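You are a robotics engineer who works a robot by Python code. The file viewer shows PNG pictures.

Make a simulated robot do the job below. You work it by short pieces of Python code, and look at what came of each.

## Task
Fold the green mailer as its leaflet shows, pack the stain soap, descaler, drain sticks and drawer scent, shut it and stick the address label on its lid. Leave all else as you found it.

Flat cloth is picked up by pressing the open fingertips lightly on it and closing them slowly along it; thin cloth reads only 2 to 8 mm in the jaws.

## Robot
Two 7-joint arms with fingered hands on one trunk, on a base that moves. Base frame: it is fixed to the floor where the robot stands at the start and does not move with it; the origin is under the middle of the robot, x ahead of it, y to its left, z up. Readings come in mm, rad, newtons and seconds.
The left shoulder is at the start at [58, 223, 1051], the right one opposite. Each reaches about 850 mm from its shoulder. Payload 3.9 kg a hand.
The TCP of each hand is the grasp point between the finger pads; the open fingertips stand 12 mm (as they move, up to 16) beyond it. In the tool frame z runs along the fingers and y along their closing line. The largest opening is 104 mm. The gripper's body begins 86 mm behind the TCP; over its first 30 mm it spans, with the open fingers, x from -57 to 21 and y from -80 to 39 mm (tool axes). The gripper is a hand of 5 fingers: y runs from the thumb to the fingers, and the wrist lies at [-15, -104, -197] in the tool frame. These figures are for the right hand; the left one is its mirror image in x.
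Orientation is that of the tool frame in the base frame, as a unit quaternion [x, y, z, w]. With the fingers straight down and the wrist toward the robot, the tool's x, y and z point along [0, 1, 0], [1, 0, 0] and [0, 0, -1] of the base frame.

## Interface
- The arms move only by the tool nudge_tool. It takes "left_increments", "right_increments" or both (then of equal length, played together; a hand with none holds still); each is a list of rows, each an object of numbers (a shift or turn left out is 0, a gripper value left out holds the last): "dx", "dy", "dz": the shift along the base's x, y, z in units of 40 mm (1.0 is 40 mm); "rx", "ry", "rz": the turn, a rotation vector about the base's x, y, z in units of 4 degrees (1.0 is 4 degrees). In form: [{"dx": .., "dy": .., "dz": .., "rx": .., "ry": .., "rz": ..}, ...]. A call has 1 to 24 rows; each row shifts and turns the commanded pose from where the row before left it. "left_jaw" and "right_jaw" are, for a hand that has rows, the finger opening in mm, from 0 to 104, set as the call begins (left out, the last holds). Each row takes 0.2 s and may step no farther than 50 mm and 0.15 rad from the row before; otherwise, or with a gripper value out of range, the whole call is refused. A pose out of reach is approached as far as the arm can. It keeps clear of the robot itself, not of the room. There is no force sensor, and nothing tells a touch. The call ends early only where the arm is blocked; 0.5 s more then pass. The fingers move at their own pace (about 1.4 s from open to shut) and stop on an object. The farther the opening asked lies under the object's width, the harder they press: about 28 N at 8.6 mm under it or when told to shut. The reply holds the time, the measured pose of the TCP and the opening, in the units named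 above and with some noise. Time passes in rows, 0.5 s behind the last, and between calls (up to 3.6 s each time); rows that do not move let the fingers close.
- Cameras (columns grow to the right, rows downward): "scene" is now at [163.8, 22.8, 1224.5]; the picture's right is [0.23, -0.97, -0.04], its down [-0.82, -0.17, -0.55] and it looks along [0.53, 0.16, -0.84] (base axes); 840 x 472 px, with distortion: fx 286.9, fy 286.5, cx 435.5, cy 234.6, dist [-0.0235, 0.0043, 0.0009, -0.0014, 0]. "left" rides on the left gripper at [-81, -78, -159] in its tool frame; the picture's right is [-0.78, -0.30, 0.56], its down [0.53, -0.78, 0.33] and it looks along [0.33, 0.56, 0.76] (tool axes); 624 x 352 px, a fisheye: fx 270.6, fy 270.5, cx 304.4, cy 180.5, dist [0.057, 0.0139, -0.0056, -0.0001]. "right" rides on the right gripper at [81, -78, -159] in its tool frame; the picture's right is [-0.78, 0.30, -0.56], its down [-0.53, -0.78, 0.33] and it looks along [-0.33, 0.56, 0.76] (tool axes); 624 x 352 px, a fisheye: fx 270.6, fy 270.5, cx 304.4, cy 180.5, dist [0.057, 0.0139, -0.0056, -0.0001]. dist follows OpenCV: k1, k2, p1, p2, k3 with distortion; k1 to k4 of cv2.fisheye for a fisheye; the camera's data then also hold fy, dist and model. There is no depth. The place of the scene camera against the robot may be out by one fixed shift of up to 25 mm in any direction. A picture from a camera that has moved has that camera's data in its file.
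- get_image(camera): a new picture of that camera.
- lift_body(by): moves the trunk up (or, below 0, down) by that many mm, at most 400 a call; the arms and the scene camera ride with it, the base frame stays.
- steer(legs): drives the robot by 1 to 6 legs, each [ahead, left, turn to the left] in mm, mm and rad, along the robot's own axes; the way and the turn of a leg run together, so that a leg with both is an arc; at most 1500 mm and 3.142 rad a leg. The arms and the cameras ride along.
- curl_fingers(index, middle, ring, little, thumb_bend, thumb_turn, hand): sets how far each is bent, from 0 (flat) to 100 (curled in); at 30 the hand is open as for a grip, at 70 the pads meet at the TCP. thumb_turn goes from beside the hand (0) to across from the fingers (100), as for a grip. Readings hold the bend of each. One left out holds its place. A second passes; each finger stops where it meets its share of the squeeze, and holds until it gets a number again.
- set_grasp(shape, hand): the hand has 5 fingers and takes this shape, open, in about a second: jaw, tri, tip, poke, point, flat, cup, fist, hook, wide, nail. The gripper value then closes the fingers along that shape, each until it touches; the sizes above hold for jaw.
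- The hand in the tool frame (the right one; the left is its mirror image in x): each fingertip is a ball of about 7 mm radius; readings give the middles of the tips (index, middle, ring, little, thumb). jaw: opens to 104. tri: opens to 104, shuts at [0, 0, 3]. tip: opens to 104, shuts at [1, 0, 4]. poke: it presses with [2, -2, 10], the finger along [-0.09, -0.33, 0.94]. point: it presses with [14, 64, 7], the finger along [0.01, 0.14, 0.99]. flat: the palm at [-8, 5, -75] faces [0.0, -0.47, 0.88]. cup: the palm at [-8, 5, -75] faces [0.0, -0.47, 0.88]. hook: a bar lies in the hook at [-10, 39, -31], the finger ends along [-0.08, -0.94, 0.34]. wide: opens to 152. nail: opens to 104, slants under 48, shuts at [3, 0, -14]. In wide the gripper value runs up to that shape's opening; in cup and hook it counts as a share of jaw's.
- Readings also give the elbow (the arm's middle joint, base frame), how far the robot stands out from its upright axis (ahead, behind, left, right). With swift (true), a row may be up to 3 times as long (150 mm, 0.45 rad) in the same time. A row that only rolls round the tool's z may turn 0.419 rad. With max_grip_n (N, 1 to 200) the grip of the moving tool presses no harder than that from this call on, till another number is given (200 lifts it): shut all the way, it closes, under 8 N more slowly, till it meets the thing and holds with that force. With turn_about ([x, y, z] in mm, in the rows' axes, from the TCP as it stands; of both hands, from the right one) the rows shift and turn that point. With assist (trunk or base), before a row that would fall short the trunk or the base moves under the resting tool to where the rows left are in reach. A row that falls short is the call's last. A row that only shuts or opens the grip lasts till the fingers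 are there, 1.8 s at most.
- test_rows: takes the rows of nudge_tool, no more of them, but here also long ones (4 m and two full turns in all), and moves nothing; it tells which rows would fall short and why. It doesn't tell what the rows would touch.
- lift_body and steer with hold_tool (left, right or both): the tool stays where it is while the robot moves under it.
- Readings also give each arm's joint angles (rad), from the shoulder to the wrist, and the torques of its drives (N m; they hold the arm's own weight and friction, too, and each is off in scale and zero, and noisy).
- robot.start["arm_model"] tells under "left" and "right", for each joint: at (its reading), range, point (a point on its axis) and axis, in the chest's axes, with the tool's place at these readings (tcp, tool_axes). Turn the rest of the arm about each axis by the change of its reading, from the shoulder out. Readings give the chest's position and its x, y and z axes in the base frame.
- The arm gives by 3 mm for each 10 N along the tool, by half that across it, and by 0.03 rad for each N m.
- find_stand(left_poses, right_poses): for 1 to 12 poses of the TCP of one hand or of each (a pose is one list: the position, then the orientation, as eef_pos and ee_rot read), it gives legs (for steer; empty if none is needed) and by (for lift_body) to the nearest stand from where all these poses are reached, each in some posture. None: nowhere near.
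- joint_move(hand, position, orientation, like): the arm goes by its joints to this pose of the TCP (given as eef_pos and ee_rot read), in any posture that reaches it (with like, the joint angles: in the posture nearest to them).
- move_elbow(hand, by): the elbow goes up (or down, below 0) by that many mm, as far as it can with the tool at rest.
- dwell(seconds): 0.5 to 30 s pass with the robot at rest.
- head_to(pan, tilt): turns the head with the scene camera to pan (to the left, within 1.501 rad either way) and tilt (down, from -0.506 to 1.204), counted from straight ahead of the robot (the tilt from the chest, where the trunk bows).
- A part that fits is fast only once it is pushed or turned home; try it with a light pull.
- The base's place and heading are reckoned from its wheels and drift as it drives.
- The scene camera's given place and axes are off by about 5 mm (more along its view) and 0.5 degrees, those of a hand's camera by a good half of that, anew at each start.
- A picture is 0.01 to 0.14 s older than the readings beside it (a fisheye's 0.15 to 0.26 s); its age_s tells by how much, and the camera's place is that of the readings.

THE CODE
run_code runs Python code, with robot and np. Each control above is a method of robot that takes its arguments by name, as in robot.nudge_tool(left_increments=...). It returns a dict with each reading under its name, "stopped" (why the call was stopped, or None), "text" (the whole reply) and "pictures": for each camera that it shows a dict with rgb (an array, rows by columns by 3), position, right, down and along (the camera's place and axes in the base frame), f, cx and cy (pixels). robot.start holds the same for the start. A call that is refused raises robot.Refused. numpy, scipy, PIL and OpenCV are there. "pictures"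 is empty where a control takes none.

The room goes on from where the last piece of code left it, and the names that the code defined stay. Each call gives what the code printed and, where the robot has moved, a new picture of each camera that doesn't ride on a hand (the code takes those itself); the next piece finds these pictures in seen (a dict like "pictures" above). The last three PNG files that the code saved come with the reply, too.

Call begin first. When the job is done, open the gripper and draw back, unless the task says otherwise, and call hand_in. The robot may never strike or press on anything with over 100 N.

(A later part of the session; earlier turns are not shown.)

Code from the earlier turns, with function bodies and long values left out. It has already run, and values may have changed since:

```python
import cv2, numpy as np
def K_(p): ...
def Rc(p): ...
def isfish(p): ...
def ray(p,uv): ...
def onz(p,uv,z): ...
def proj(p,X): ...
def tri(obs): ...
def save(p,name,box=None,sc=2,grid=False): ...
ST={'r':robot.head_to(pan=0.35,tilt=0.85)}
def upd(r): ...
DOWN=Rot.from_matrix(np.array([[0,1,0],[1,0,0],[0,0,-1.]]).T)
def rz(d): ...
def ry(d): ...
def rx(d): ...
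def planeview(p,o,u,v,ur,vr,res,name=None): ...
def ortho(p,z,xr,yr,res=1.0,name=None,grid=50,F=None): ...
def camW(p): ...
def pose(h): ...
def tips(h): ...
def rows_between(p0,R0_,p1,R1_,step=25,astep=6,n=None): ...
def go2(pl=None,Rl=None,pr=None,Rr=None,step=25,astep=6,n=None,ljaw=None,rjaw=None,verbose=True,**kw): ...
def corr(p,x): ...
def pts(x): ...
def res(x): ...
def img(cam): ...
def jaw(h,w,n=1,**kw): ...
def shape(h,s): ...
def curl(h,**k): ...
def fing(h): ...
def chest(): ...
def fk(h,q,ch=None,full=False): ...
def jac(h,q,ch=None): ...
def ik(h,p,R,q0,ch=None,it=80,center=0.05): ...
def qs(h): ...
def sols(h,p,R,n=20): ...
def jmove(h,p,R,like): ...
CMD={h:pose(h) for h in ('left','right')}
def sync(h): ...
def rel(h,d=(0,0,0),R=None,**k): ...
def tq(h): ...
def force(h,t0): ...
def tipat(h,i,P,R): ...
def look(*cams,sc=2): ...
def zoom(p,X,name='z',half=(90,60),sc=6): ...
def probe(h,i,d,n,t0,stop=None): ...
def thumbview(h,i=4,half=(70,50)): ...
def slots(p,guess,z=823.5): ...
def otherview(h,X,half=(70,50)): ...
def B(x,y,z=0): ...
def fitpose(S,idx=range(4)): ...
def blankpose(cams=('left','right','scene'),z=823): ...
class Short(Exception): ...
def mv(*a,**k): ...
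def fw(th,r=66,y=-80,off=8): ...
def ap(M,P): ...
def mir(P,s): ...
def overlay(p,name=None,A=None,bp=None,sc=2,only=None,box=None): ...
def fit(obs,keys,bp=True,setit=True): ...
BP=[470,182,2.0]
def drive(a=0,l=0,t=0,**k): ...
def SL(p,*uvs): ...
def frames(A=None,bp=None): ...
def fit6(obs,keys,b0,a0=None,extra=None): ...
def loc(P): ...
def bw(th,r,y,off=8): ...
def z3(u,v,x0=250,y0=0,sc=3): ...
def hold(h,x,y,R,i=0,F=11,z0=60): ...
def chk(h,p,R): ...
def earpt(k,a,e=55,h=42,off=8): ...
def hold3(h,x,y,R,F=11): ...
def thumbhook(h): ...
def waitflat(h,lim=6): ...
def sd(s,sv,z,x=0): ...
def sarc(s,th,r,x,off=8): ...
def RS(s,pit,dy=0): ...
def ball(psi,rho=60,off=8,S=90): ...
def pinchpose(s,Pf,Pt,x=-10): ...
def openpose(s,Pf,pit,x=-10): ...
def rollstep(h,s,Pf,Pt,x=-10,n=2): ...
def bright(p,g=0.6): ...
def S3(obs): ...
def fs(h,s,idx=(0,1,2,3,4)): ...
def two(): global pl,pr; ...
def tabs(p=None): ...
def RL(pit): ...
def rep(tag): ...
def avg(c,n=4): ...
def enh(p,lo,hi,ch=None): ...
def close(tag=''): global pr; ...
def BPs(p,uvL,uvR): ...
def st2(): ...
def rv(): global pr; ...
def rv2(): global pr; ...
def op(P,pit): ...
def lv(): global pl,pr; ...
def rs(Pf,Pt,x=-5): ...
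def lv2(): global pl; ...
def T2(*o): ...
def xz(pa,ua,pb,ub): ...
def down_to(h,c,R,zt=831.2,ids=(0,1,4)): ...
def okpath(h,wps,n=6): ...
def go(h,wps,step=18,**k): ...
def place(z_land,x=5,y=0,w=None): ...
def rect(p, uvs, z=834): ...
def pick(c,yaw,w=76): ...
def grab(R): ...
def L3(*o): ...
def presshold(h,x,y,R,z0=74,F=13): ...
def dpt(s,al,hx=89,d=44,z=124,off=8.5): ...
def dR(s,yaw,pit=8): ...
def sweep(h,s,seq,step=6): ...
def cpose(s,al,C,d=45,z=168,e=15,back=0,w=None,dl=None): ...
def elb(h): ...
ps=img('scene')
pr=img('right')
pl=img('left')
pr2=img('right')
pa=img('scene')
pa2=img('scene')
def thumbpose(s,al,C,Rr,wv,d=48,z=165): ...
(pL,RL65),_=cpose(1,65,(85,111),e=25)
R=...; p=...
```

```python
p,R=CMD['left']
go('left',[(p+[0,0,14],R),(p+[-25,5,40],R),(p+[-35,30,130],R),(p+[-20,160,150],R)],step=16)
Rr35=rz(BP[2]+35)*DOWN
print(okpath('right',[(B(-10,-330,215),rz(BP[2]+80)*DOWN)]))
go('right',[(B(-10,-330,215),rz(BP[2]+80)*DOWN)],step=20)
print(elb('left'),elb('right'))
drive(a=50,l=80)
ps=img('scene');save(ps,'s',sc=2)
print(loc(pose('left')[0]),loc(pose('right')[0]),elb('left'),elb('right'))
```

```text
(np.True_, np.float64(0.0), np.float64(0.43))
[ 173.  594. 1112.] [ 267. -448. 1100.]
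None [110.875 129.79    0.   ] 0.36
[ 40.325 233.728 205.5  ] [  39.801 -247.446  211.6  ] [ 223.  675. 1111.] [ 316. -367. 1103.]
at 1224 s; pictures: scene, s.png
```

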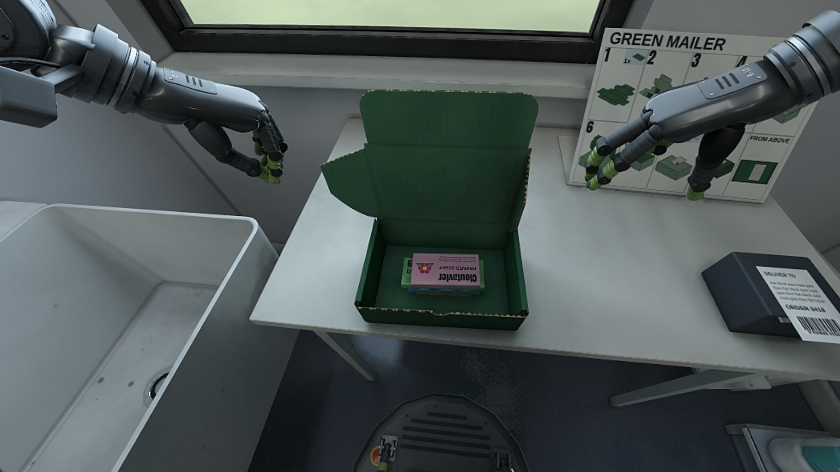

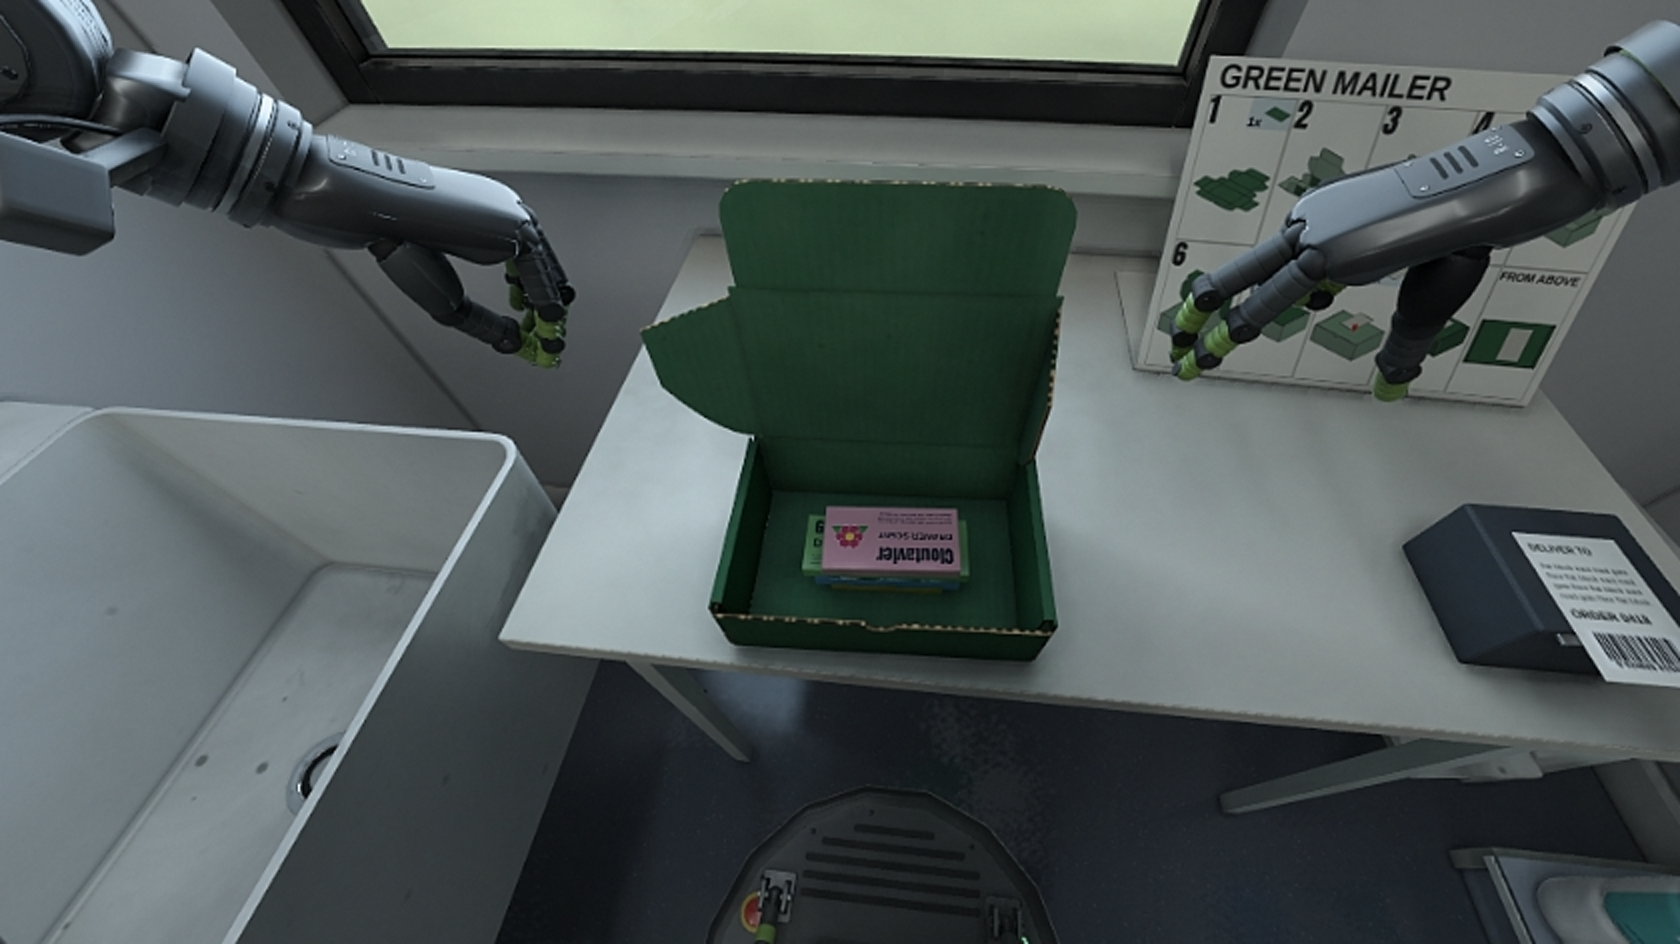

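```python
bp,l=BPs(ps,(364,322.5),(517.5,330));print(bp,l)
BP[:]=bp
shape('right','jaw');jaw('right',0,n=7)
Rr35=rz(BP[2]+35)*DOWN
wp=[(B(-35,-200,245),rz(BP[2]+65)*DOWN),(B(-35,-20,245),rz(BP[2]+45)*DOWN),(B(-20,5,180),Rr35),(B(0,5,125),Rr35)]
print(okpath('right',wp))
go('right',wp,step=18)
pr=img('right');ps=img('scene');save(pr,'r',sc=2);save(ps,'s',box=(260,60,600,350),sc=3)
print(elb('right'))
```

```text
[np.float64(460.7), np.float64(167.8), np.float64(2.9)] 248.6071747507616
(np.True_, np.float64(0.0), np.float64(0.2))
[ 450. -205. 1127.]
at 1235 s; pictures: scene, r.png, s.png
```

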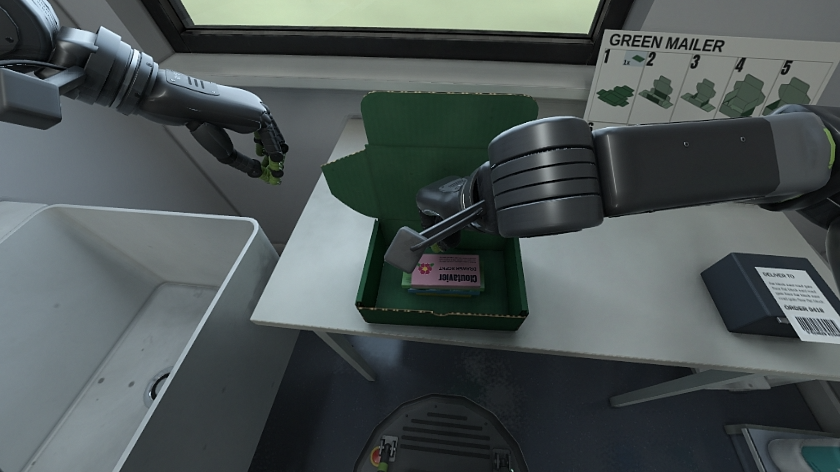

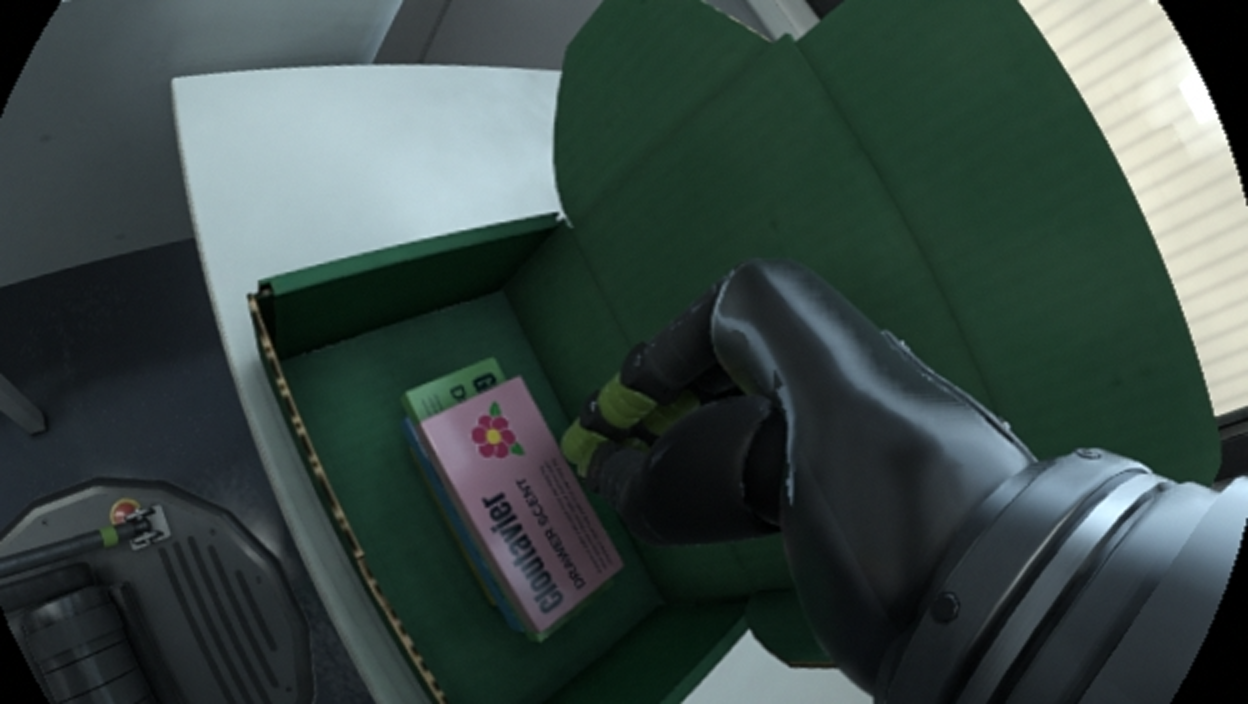

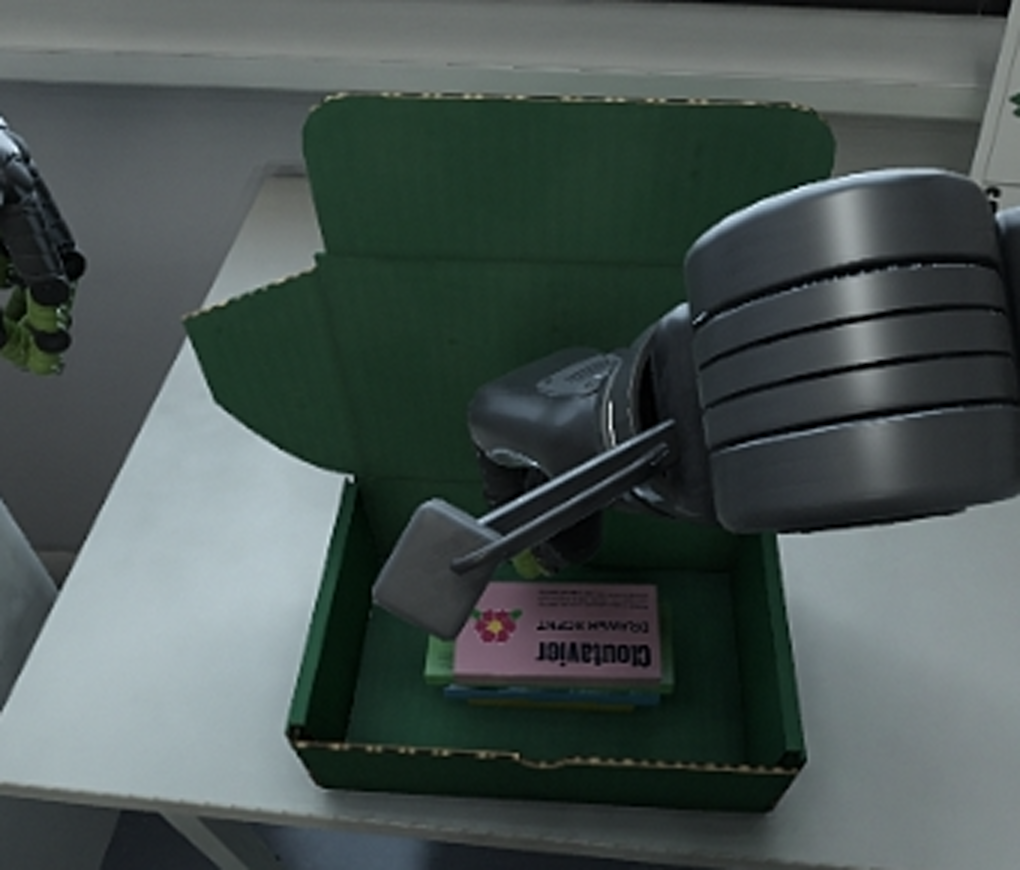

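```python
print('lid TL',L3((ps,(260+318/3,60+255/3)),(pr,(393.5,17.5))))
print('DL bot',L3((ps,(260+217/3,60+402/3)),(pr,(283.5,24))))
print('pink',L3((ps,(260+463/3,60+583/3)),(pr,(261,189))),L3((ps,(260+661/3,60+680/3)),(pr,(269,316))))
t0=presshold('right',0,3,Rr35)
pr=img('right');ps=img('scene');save(pr,'r',sc=2);save(ps,'s',box=(260,60,600,350),sc=3)
print(elb('right'))
```

```text
lid TL ([82.3, 105.6, 229.9], [0.5, 0.5])
DL bot ([71.2, 172.5, 147.4], [0.9, 0.9])
pink ([48.0, 52.0, 21.9], [2.0, 2.0]) ([-25.6, -60.9, 50.6], [1.3, 1.3])
right holds [[1.0, 10.0, 59.0], [10.0, -3.0, 61.0], [3.0, 2.0, 63.0]] [-0.5 -2.2 13.8]
[ 450. -203. 1088.]
at 1241 s; pictures: scene, r.png, s.png
```

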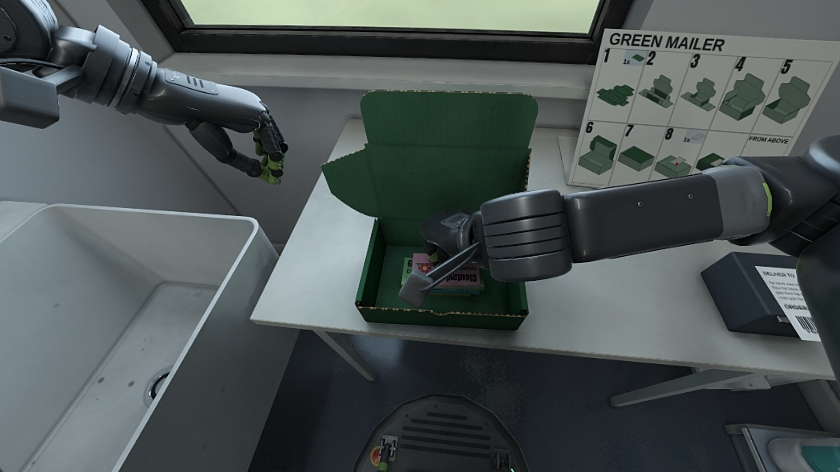

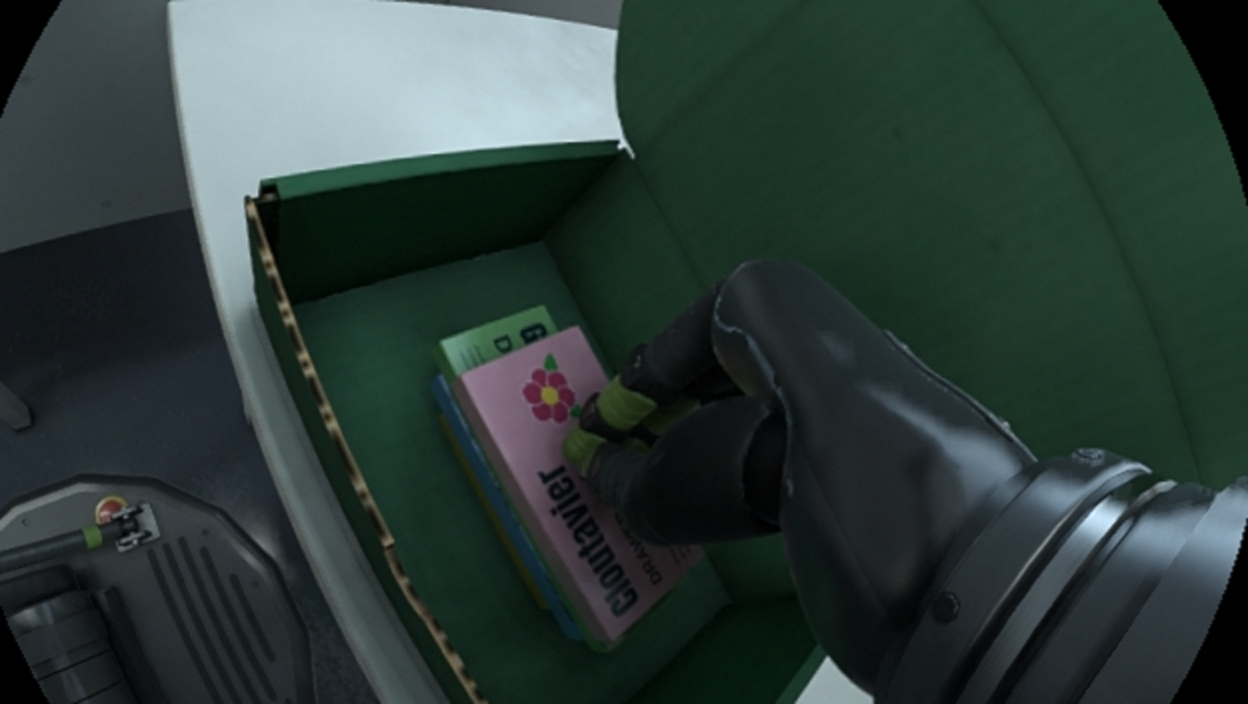

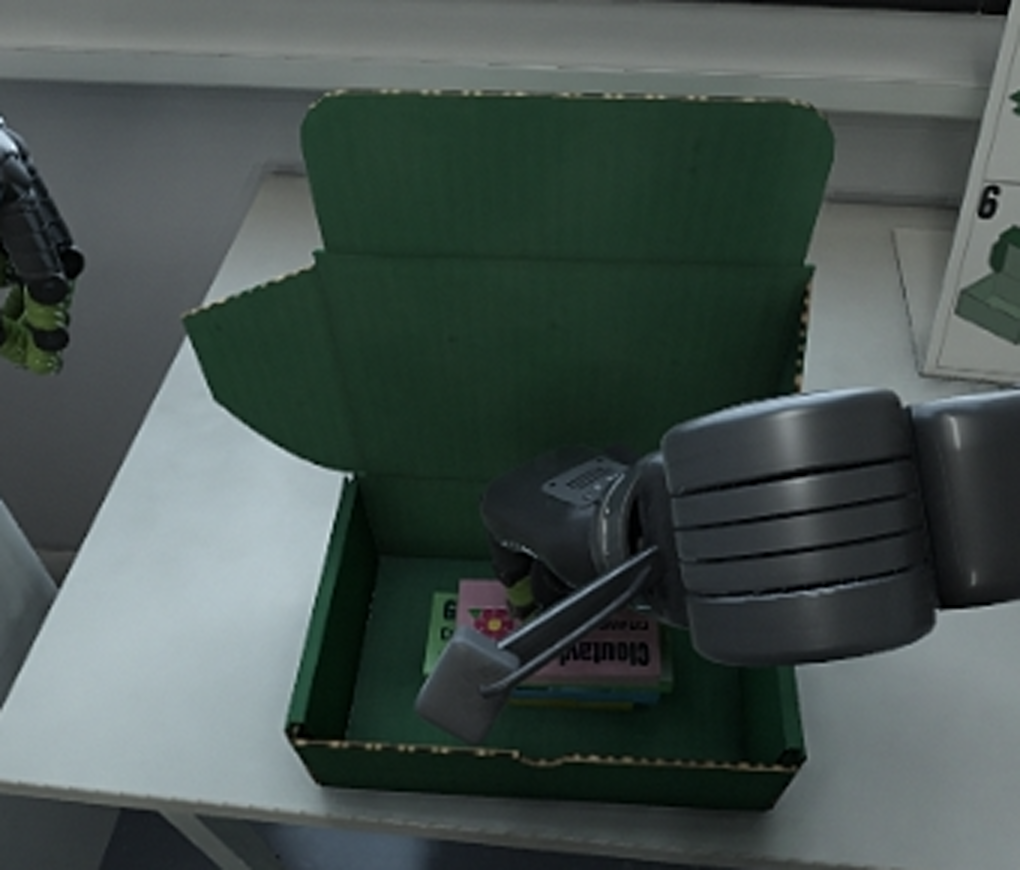

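```python
p,R=CMD['left']
go('left',[(B(110,290,205),R)],step=20)
shape('left','tri');jaw('left',80,n=2,max_grip_n=200)
(_,RL65),_=cpose(1,65,(85,111),e=25)
pre=(B(108,230,165)-RL65.apply([0,-48,2.5]),RL65)
pre2=(B(100,158,165)-RL65.apply([0,-48,2.5]),RL65)
print(okpath('left',[pre,pre2]))
go('left',[pre,pre2],step=16)
print(elb('left'),loc(tips('left')).round(0).tolist(),ST['r']['left_fingertips'])
pl=img('left');ps=img('scene');save(pl,'l',sc=2);save(ps,'s',box=(200,40,600,350),sc=3)
```

```text
(np.True_, np.float64(0.0), np.float64(0.19))
[ 378.  569. 1033.] [[147.0, 75.0, 173.0], [153.0, 79.0, 158.0], [174.0, 157.0, 168.0], [183.0, 163.0, 159.0], [99.0, 157.0, 166.0]] [[-7.8, 47.4, 3.9], [9.0, 47.3, 3.7], [23.9, -6.9, -55.2], [36.7, -7.9, -61.5], [-0.9, -47.2, 2.7]]
at 1249 s; pictures: scene, l.png, s.png
```

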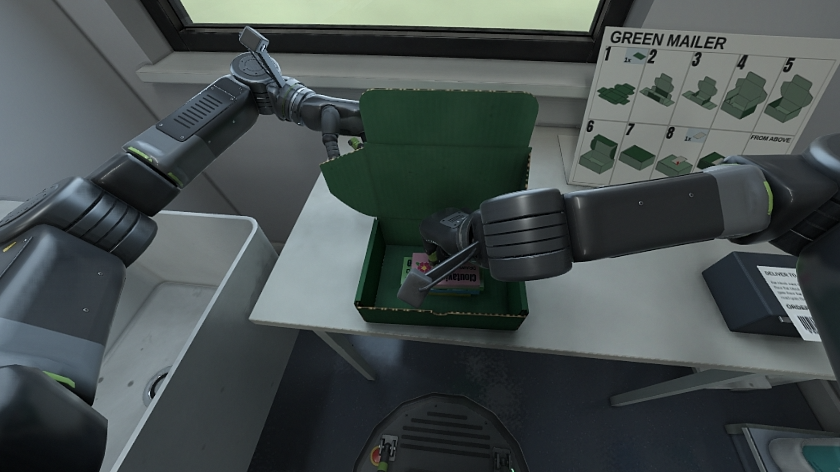

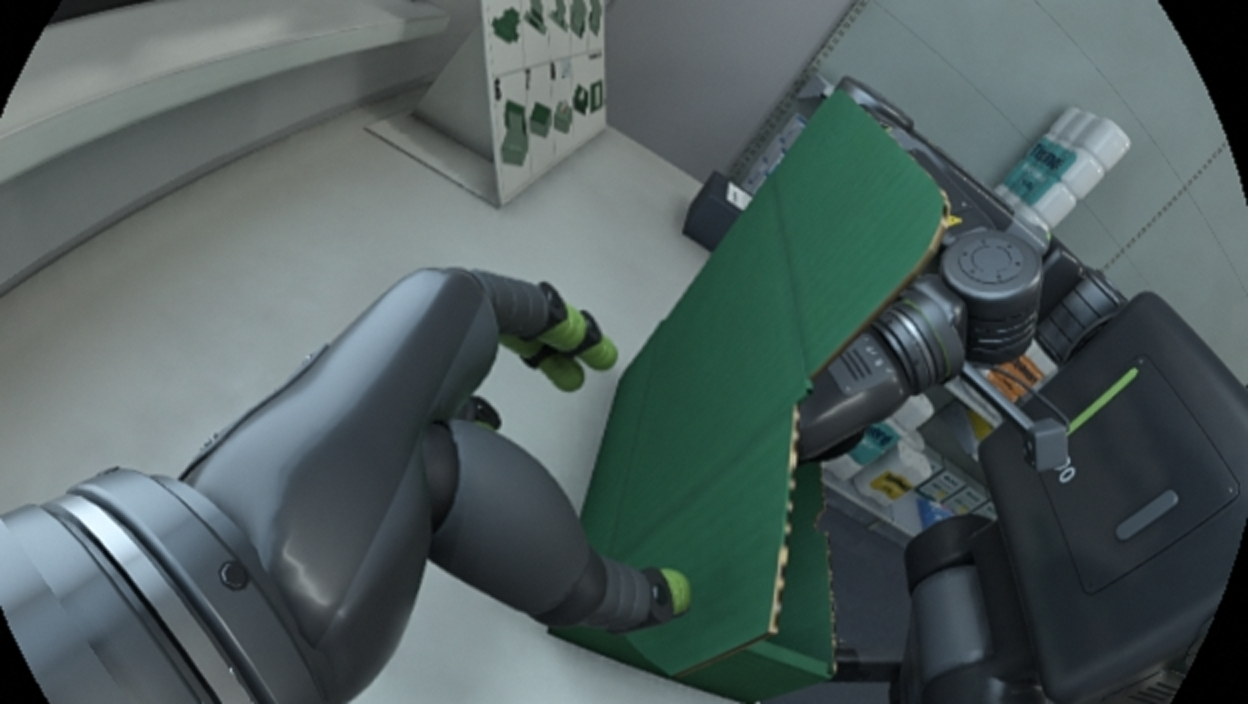

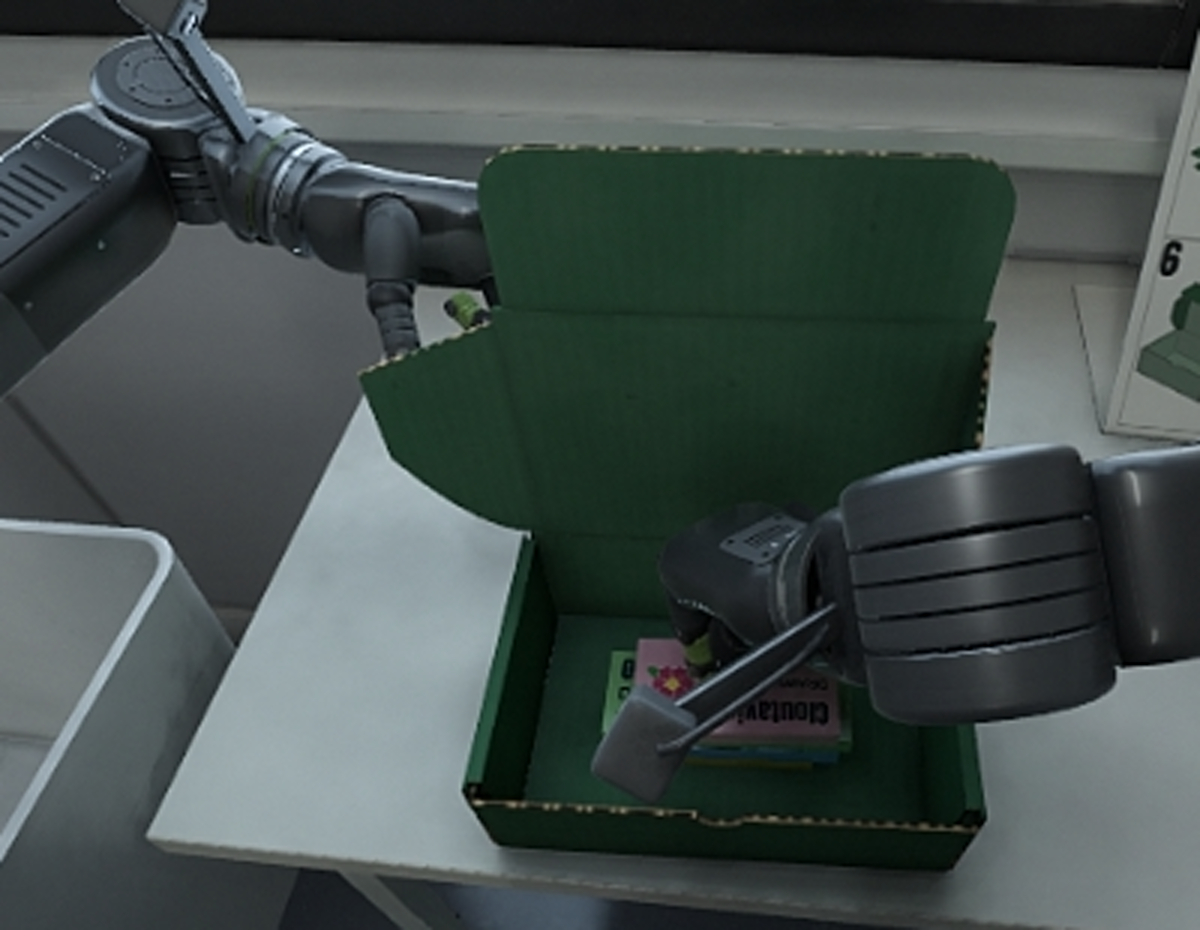

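```python
for al,cx in ((15,82),(32,78),(48,76),(62,76)):
    go('left',[thumbpose(1,al,(cx,108),RL65,80,d=47)],step=6)
    print(al,elb('left'),loc(tips('left')).round(0)[[0,4]].tolist(),force('right',t0).round(1))
pl=img('left');ps=img('scene');pr=img('right');save(pl,'l',sc=2);save(ps,'s',box=(200,40,600,350),sc=3);save(pr,'r',sc=2)
```

```text
15 [ 366.  583. 1032.] [[127.0, 73.0, 171.0], [78.0, 155.0, 164.0]] [-0.4 -0.4 12.7]
32 [ 356.  595. 1028.] [[110.0, 69.0, 173.0], [61.0, 153.0, 165.0]] [-0.2 -0.1 12.2]
48 [ 348.  599. 1030.] [[96.0, 63.0, 172.0], [48.0, 147.0, 164.0]] [-0.1 -0.1 12.1]
62 [ 349.  601. 1029.] [[87.0, 55.0, 172.0], [40.0, 140.0, 164.0]] [-0.5 -0.4 12.8]
at 1253 s; pictures: scene, l.png, s.png, r.png
```

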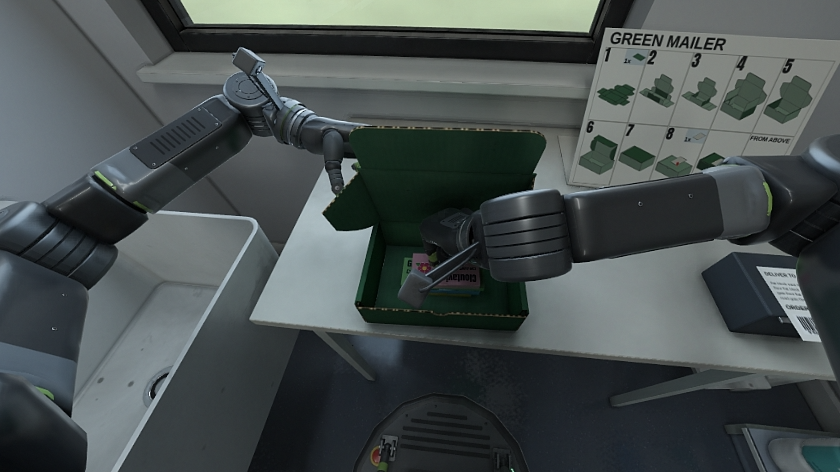

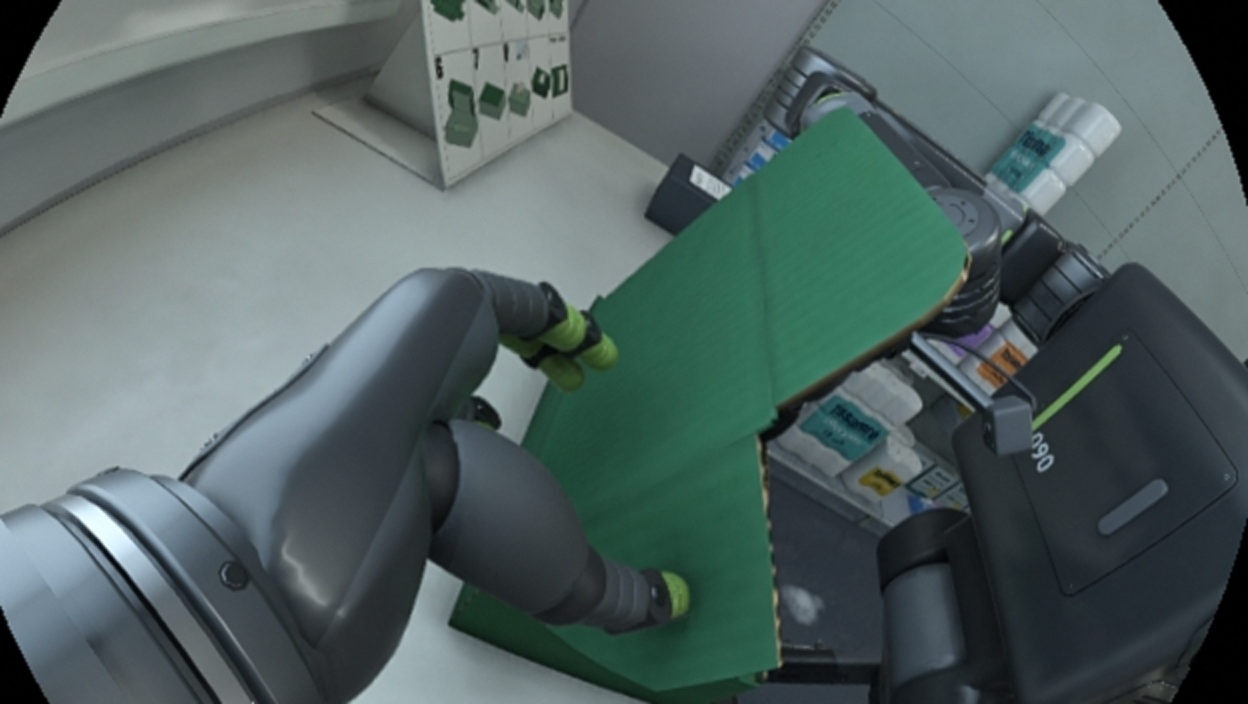

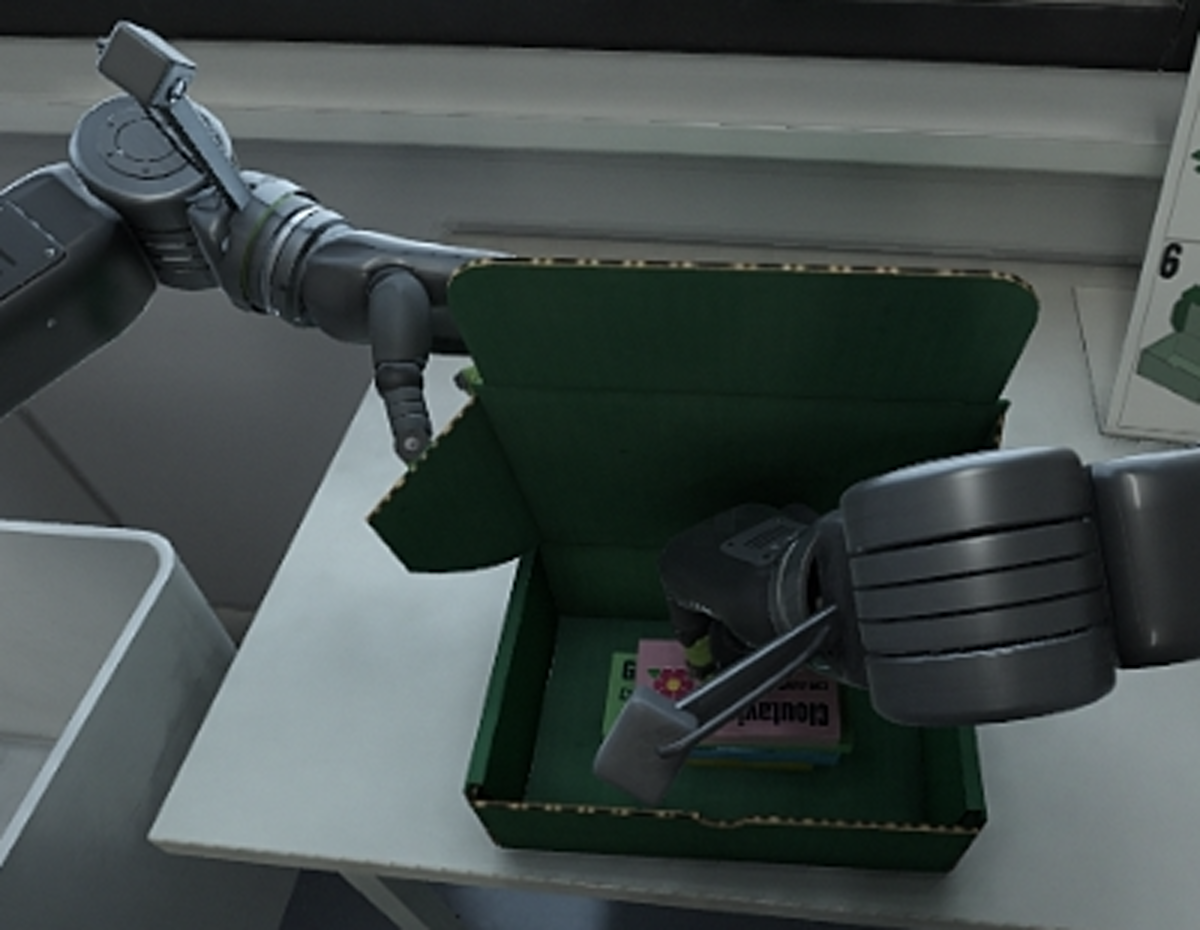

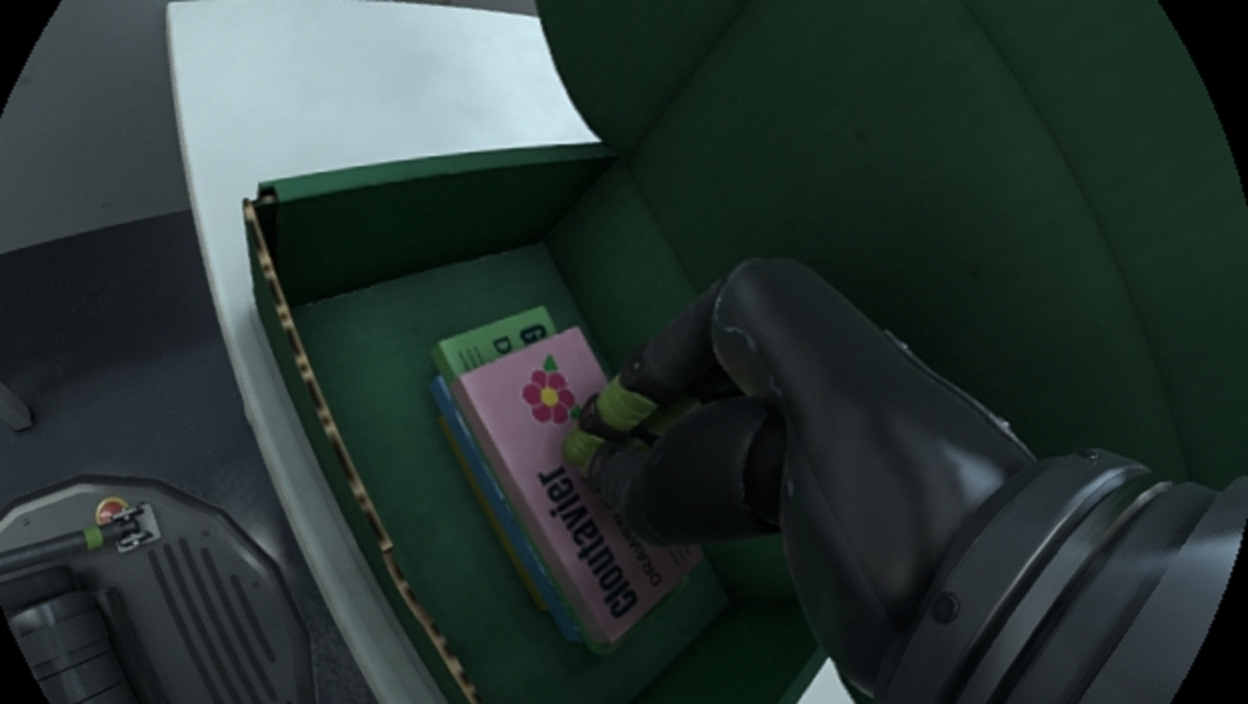

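```python
a=L3((ps,(200+472/3,40+395/3)),(pl,(379.5,217.5)));b=L3((ps,(200+368/3,40+519/3)),(pl,(390,333)));c=L3((ps,(200+410/3,40+571/3)),(pl,(329,345)))
print(a,b,c)
```

```text
([41.1, 111.2, 217.5], [0.8, 0.8]) ([1.7, 158.4, 180.7], [2.5, 2.5]) ([13.1, 158.0, 128.3], [2.3, 2.3])
at 1253 s; pictures: none, as the robot has not moved
```

```python
def Ror(s,a): return cpose(s,a,(85,s*111),e=25)[0][1]
for al,cx,ao,z in ((46,54,80,162),(60,54,100,160),(75,56,112,160),(88,64,112,161)):
    go('left',[thumbpose(1,al,(cx,111),Ror(1,ao),80,d=46,z=z)],step=6)
    print(al,elb('left'),loc(tips('left')).round(0)[[0,4]].tolist(),force('right',t0).round(1))
pl=img('left');ps=img('scene');pr=img('right');save(pl,'l',sc=2);save(ps,'s',box=(200,40,600,350),sc=3);save(pr,'r',sc=2)
```

```text
46 [ 310.  625. 1033.] [[86.0, 71.0, 168.0], [29.0, 146.0, 163.0]] [ 0.1  0.2 12.2]
60 [ 280.  647. 1040.] [[90.0, 78.0, 168.0], [19.0, 143.0, 161.0]] [-0.3  0.1 12.9]
75 [ 264.  656. 1048.] [[90.0, 75.0, 168.0], [14.0, 131.0, 160.0]] [ 0.2  0.6 12.1]
88 [ 271.  651. 1044.] [[95.0, 65.0, 169.0], [17.0, 122.0, 163.0]] [-0.   0.3 12.5]
at 1257 s; pictures: scene, l.png, s.png, r.png
```

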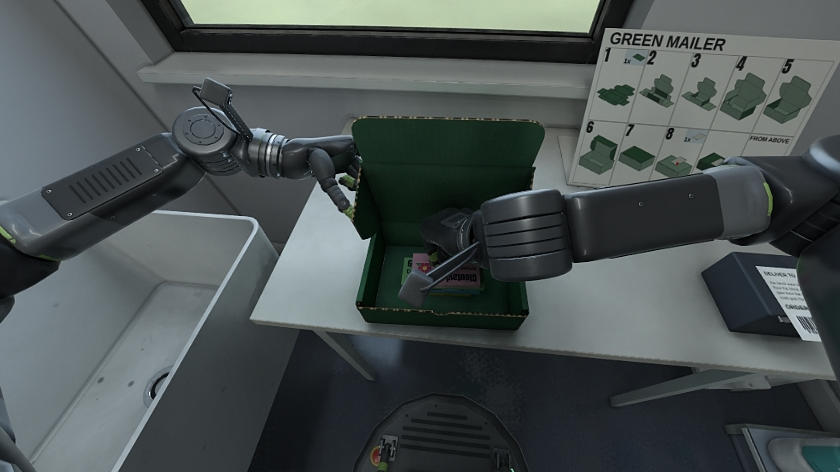

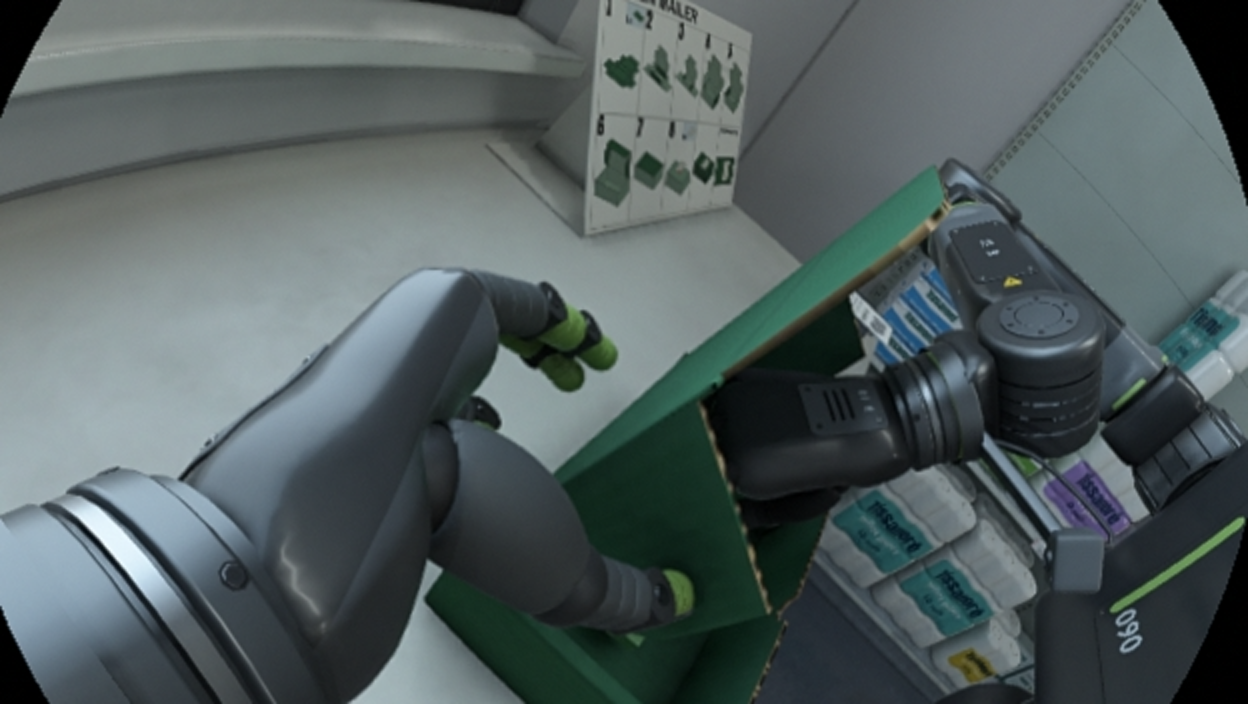

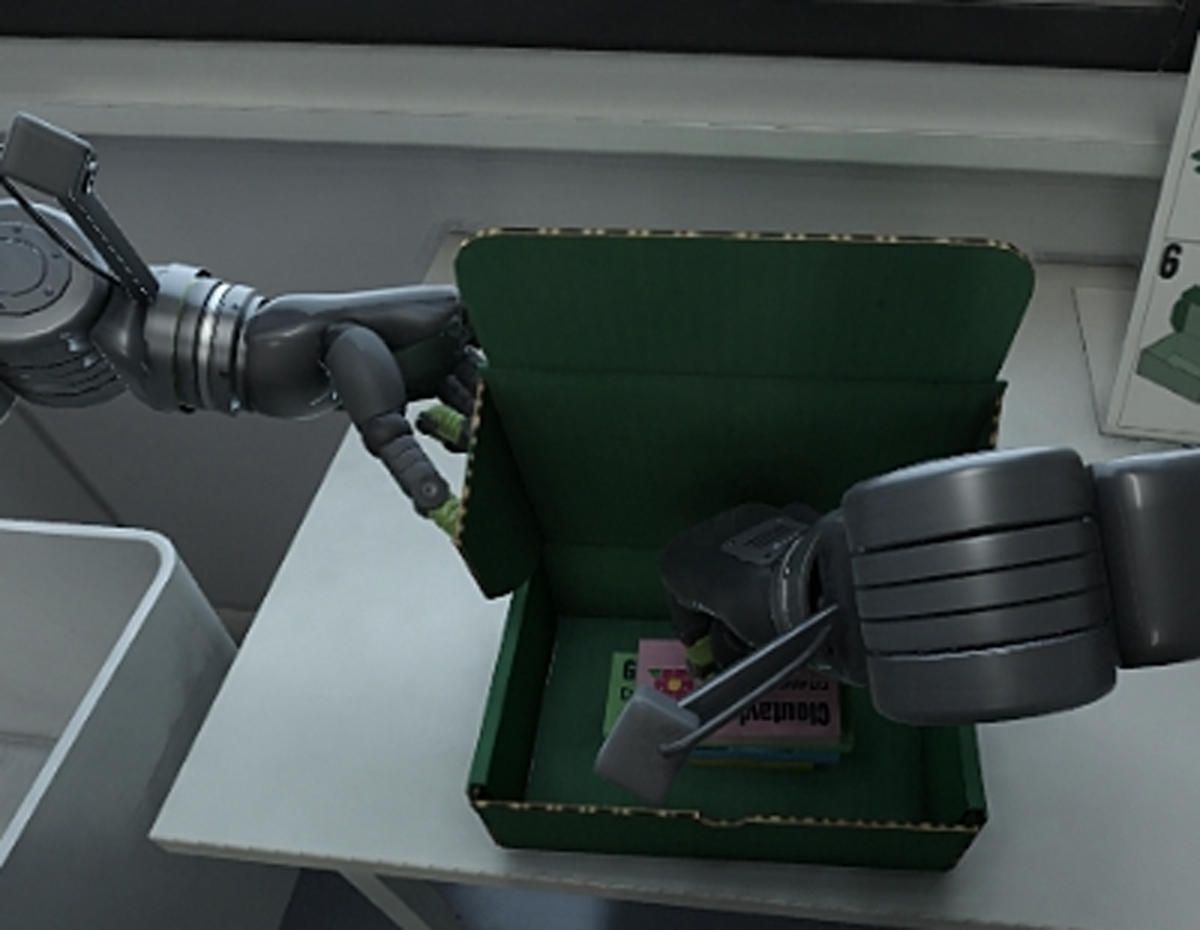

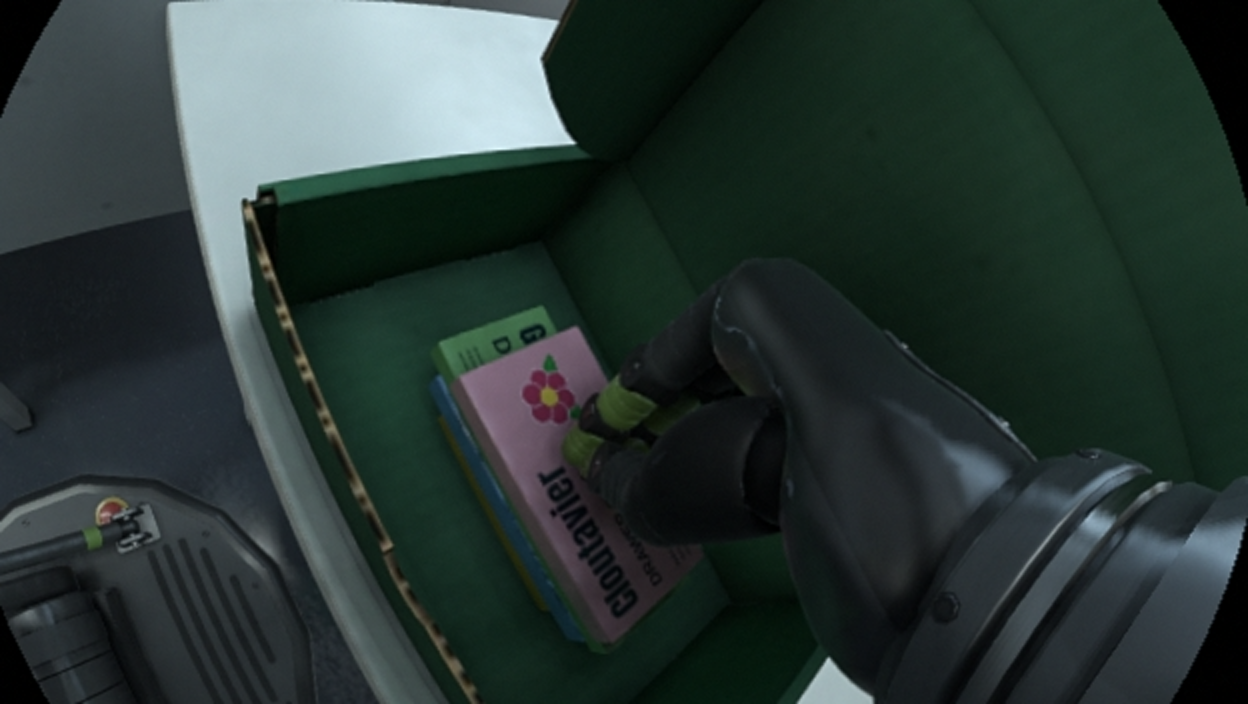

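```python
for al,cx,dw in ((95,76,10),(105,82,6),(118,84,3),(130,84,2),(142,84,2)):
    (p,R),w=cpose(1,al,(cx,110),e=25)
    go('left',[(p,R)],step=6,ljaw=w+dw)
    print(al,round(w+dw),ST['r']['left_grip_width'],elb('left'),loc(tips('left')).round(0)[[0,1,4]].tolist(),force('right',t0).round(1))
upd(robot.dwell(seconds=0.5));print(ST['r']['left_grip_width'])
pl=img('left');ps=img('scene');pr=img('right');save(pl,'l',sc=2);save(ps,'s',box=(200,40,600,350),sc=3);save(pr,'r',sc=2)
```

```text
95 69 75.2 [ 297.  637. 1040.] [[86.0, 57.0, 175.0], [89.0, 63.0, 160.0], [25.0, 118.0, 167.0]] [ 0.7  1.2 11.4]
105 60 62.3 [ 296.  641. 1042.] [[90.0, 59.0, 176.0], [94.0, 65.0, 160.0], [33.0, 109.0, 169.0]] [ 0.5  0.8 11.8]
118 49 50.2 [ 278.  652. 1045.] [[91.0, 62.0, 177.0], [93.0, 69.0, 161.0], [37.0, 99.0, 171.0]] [ 0.5  0.5 12.1]
130 41 42.2 [ 268.  656. 1054.] [[91.0, 61.0, 177.0], [94.0, 68.0, 161.0], [43.0, 88.0, 170.0]] [ 0.7  0.9 11.4]
142 33 32.6 [ 260.  660. 1064.] [[91.0, 62.0, 176.0], [92.0, 71.0, 161.0], [50.0, 82.0, 170.0]] [ 0.5  0.7 11.8]
30.9
at 1262 s; pictures: scene, l.png, s.png, r.png
```

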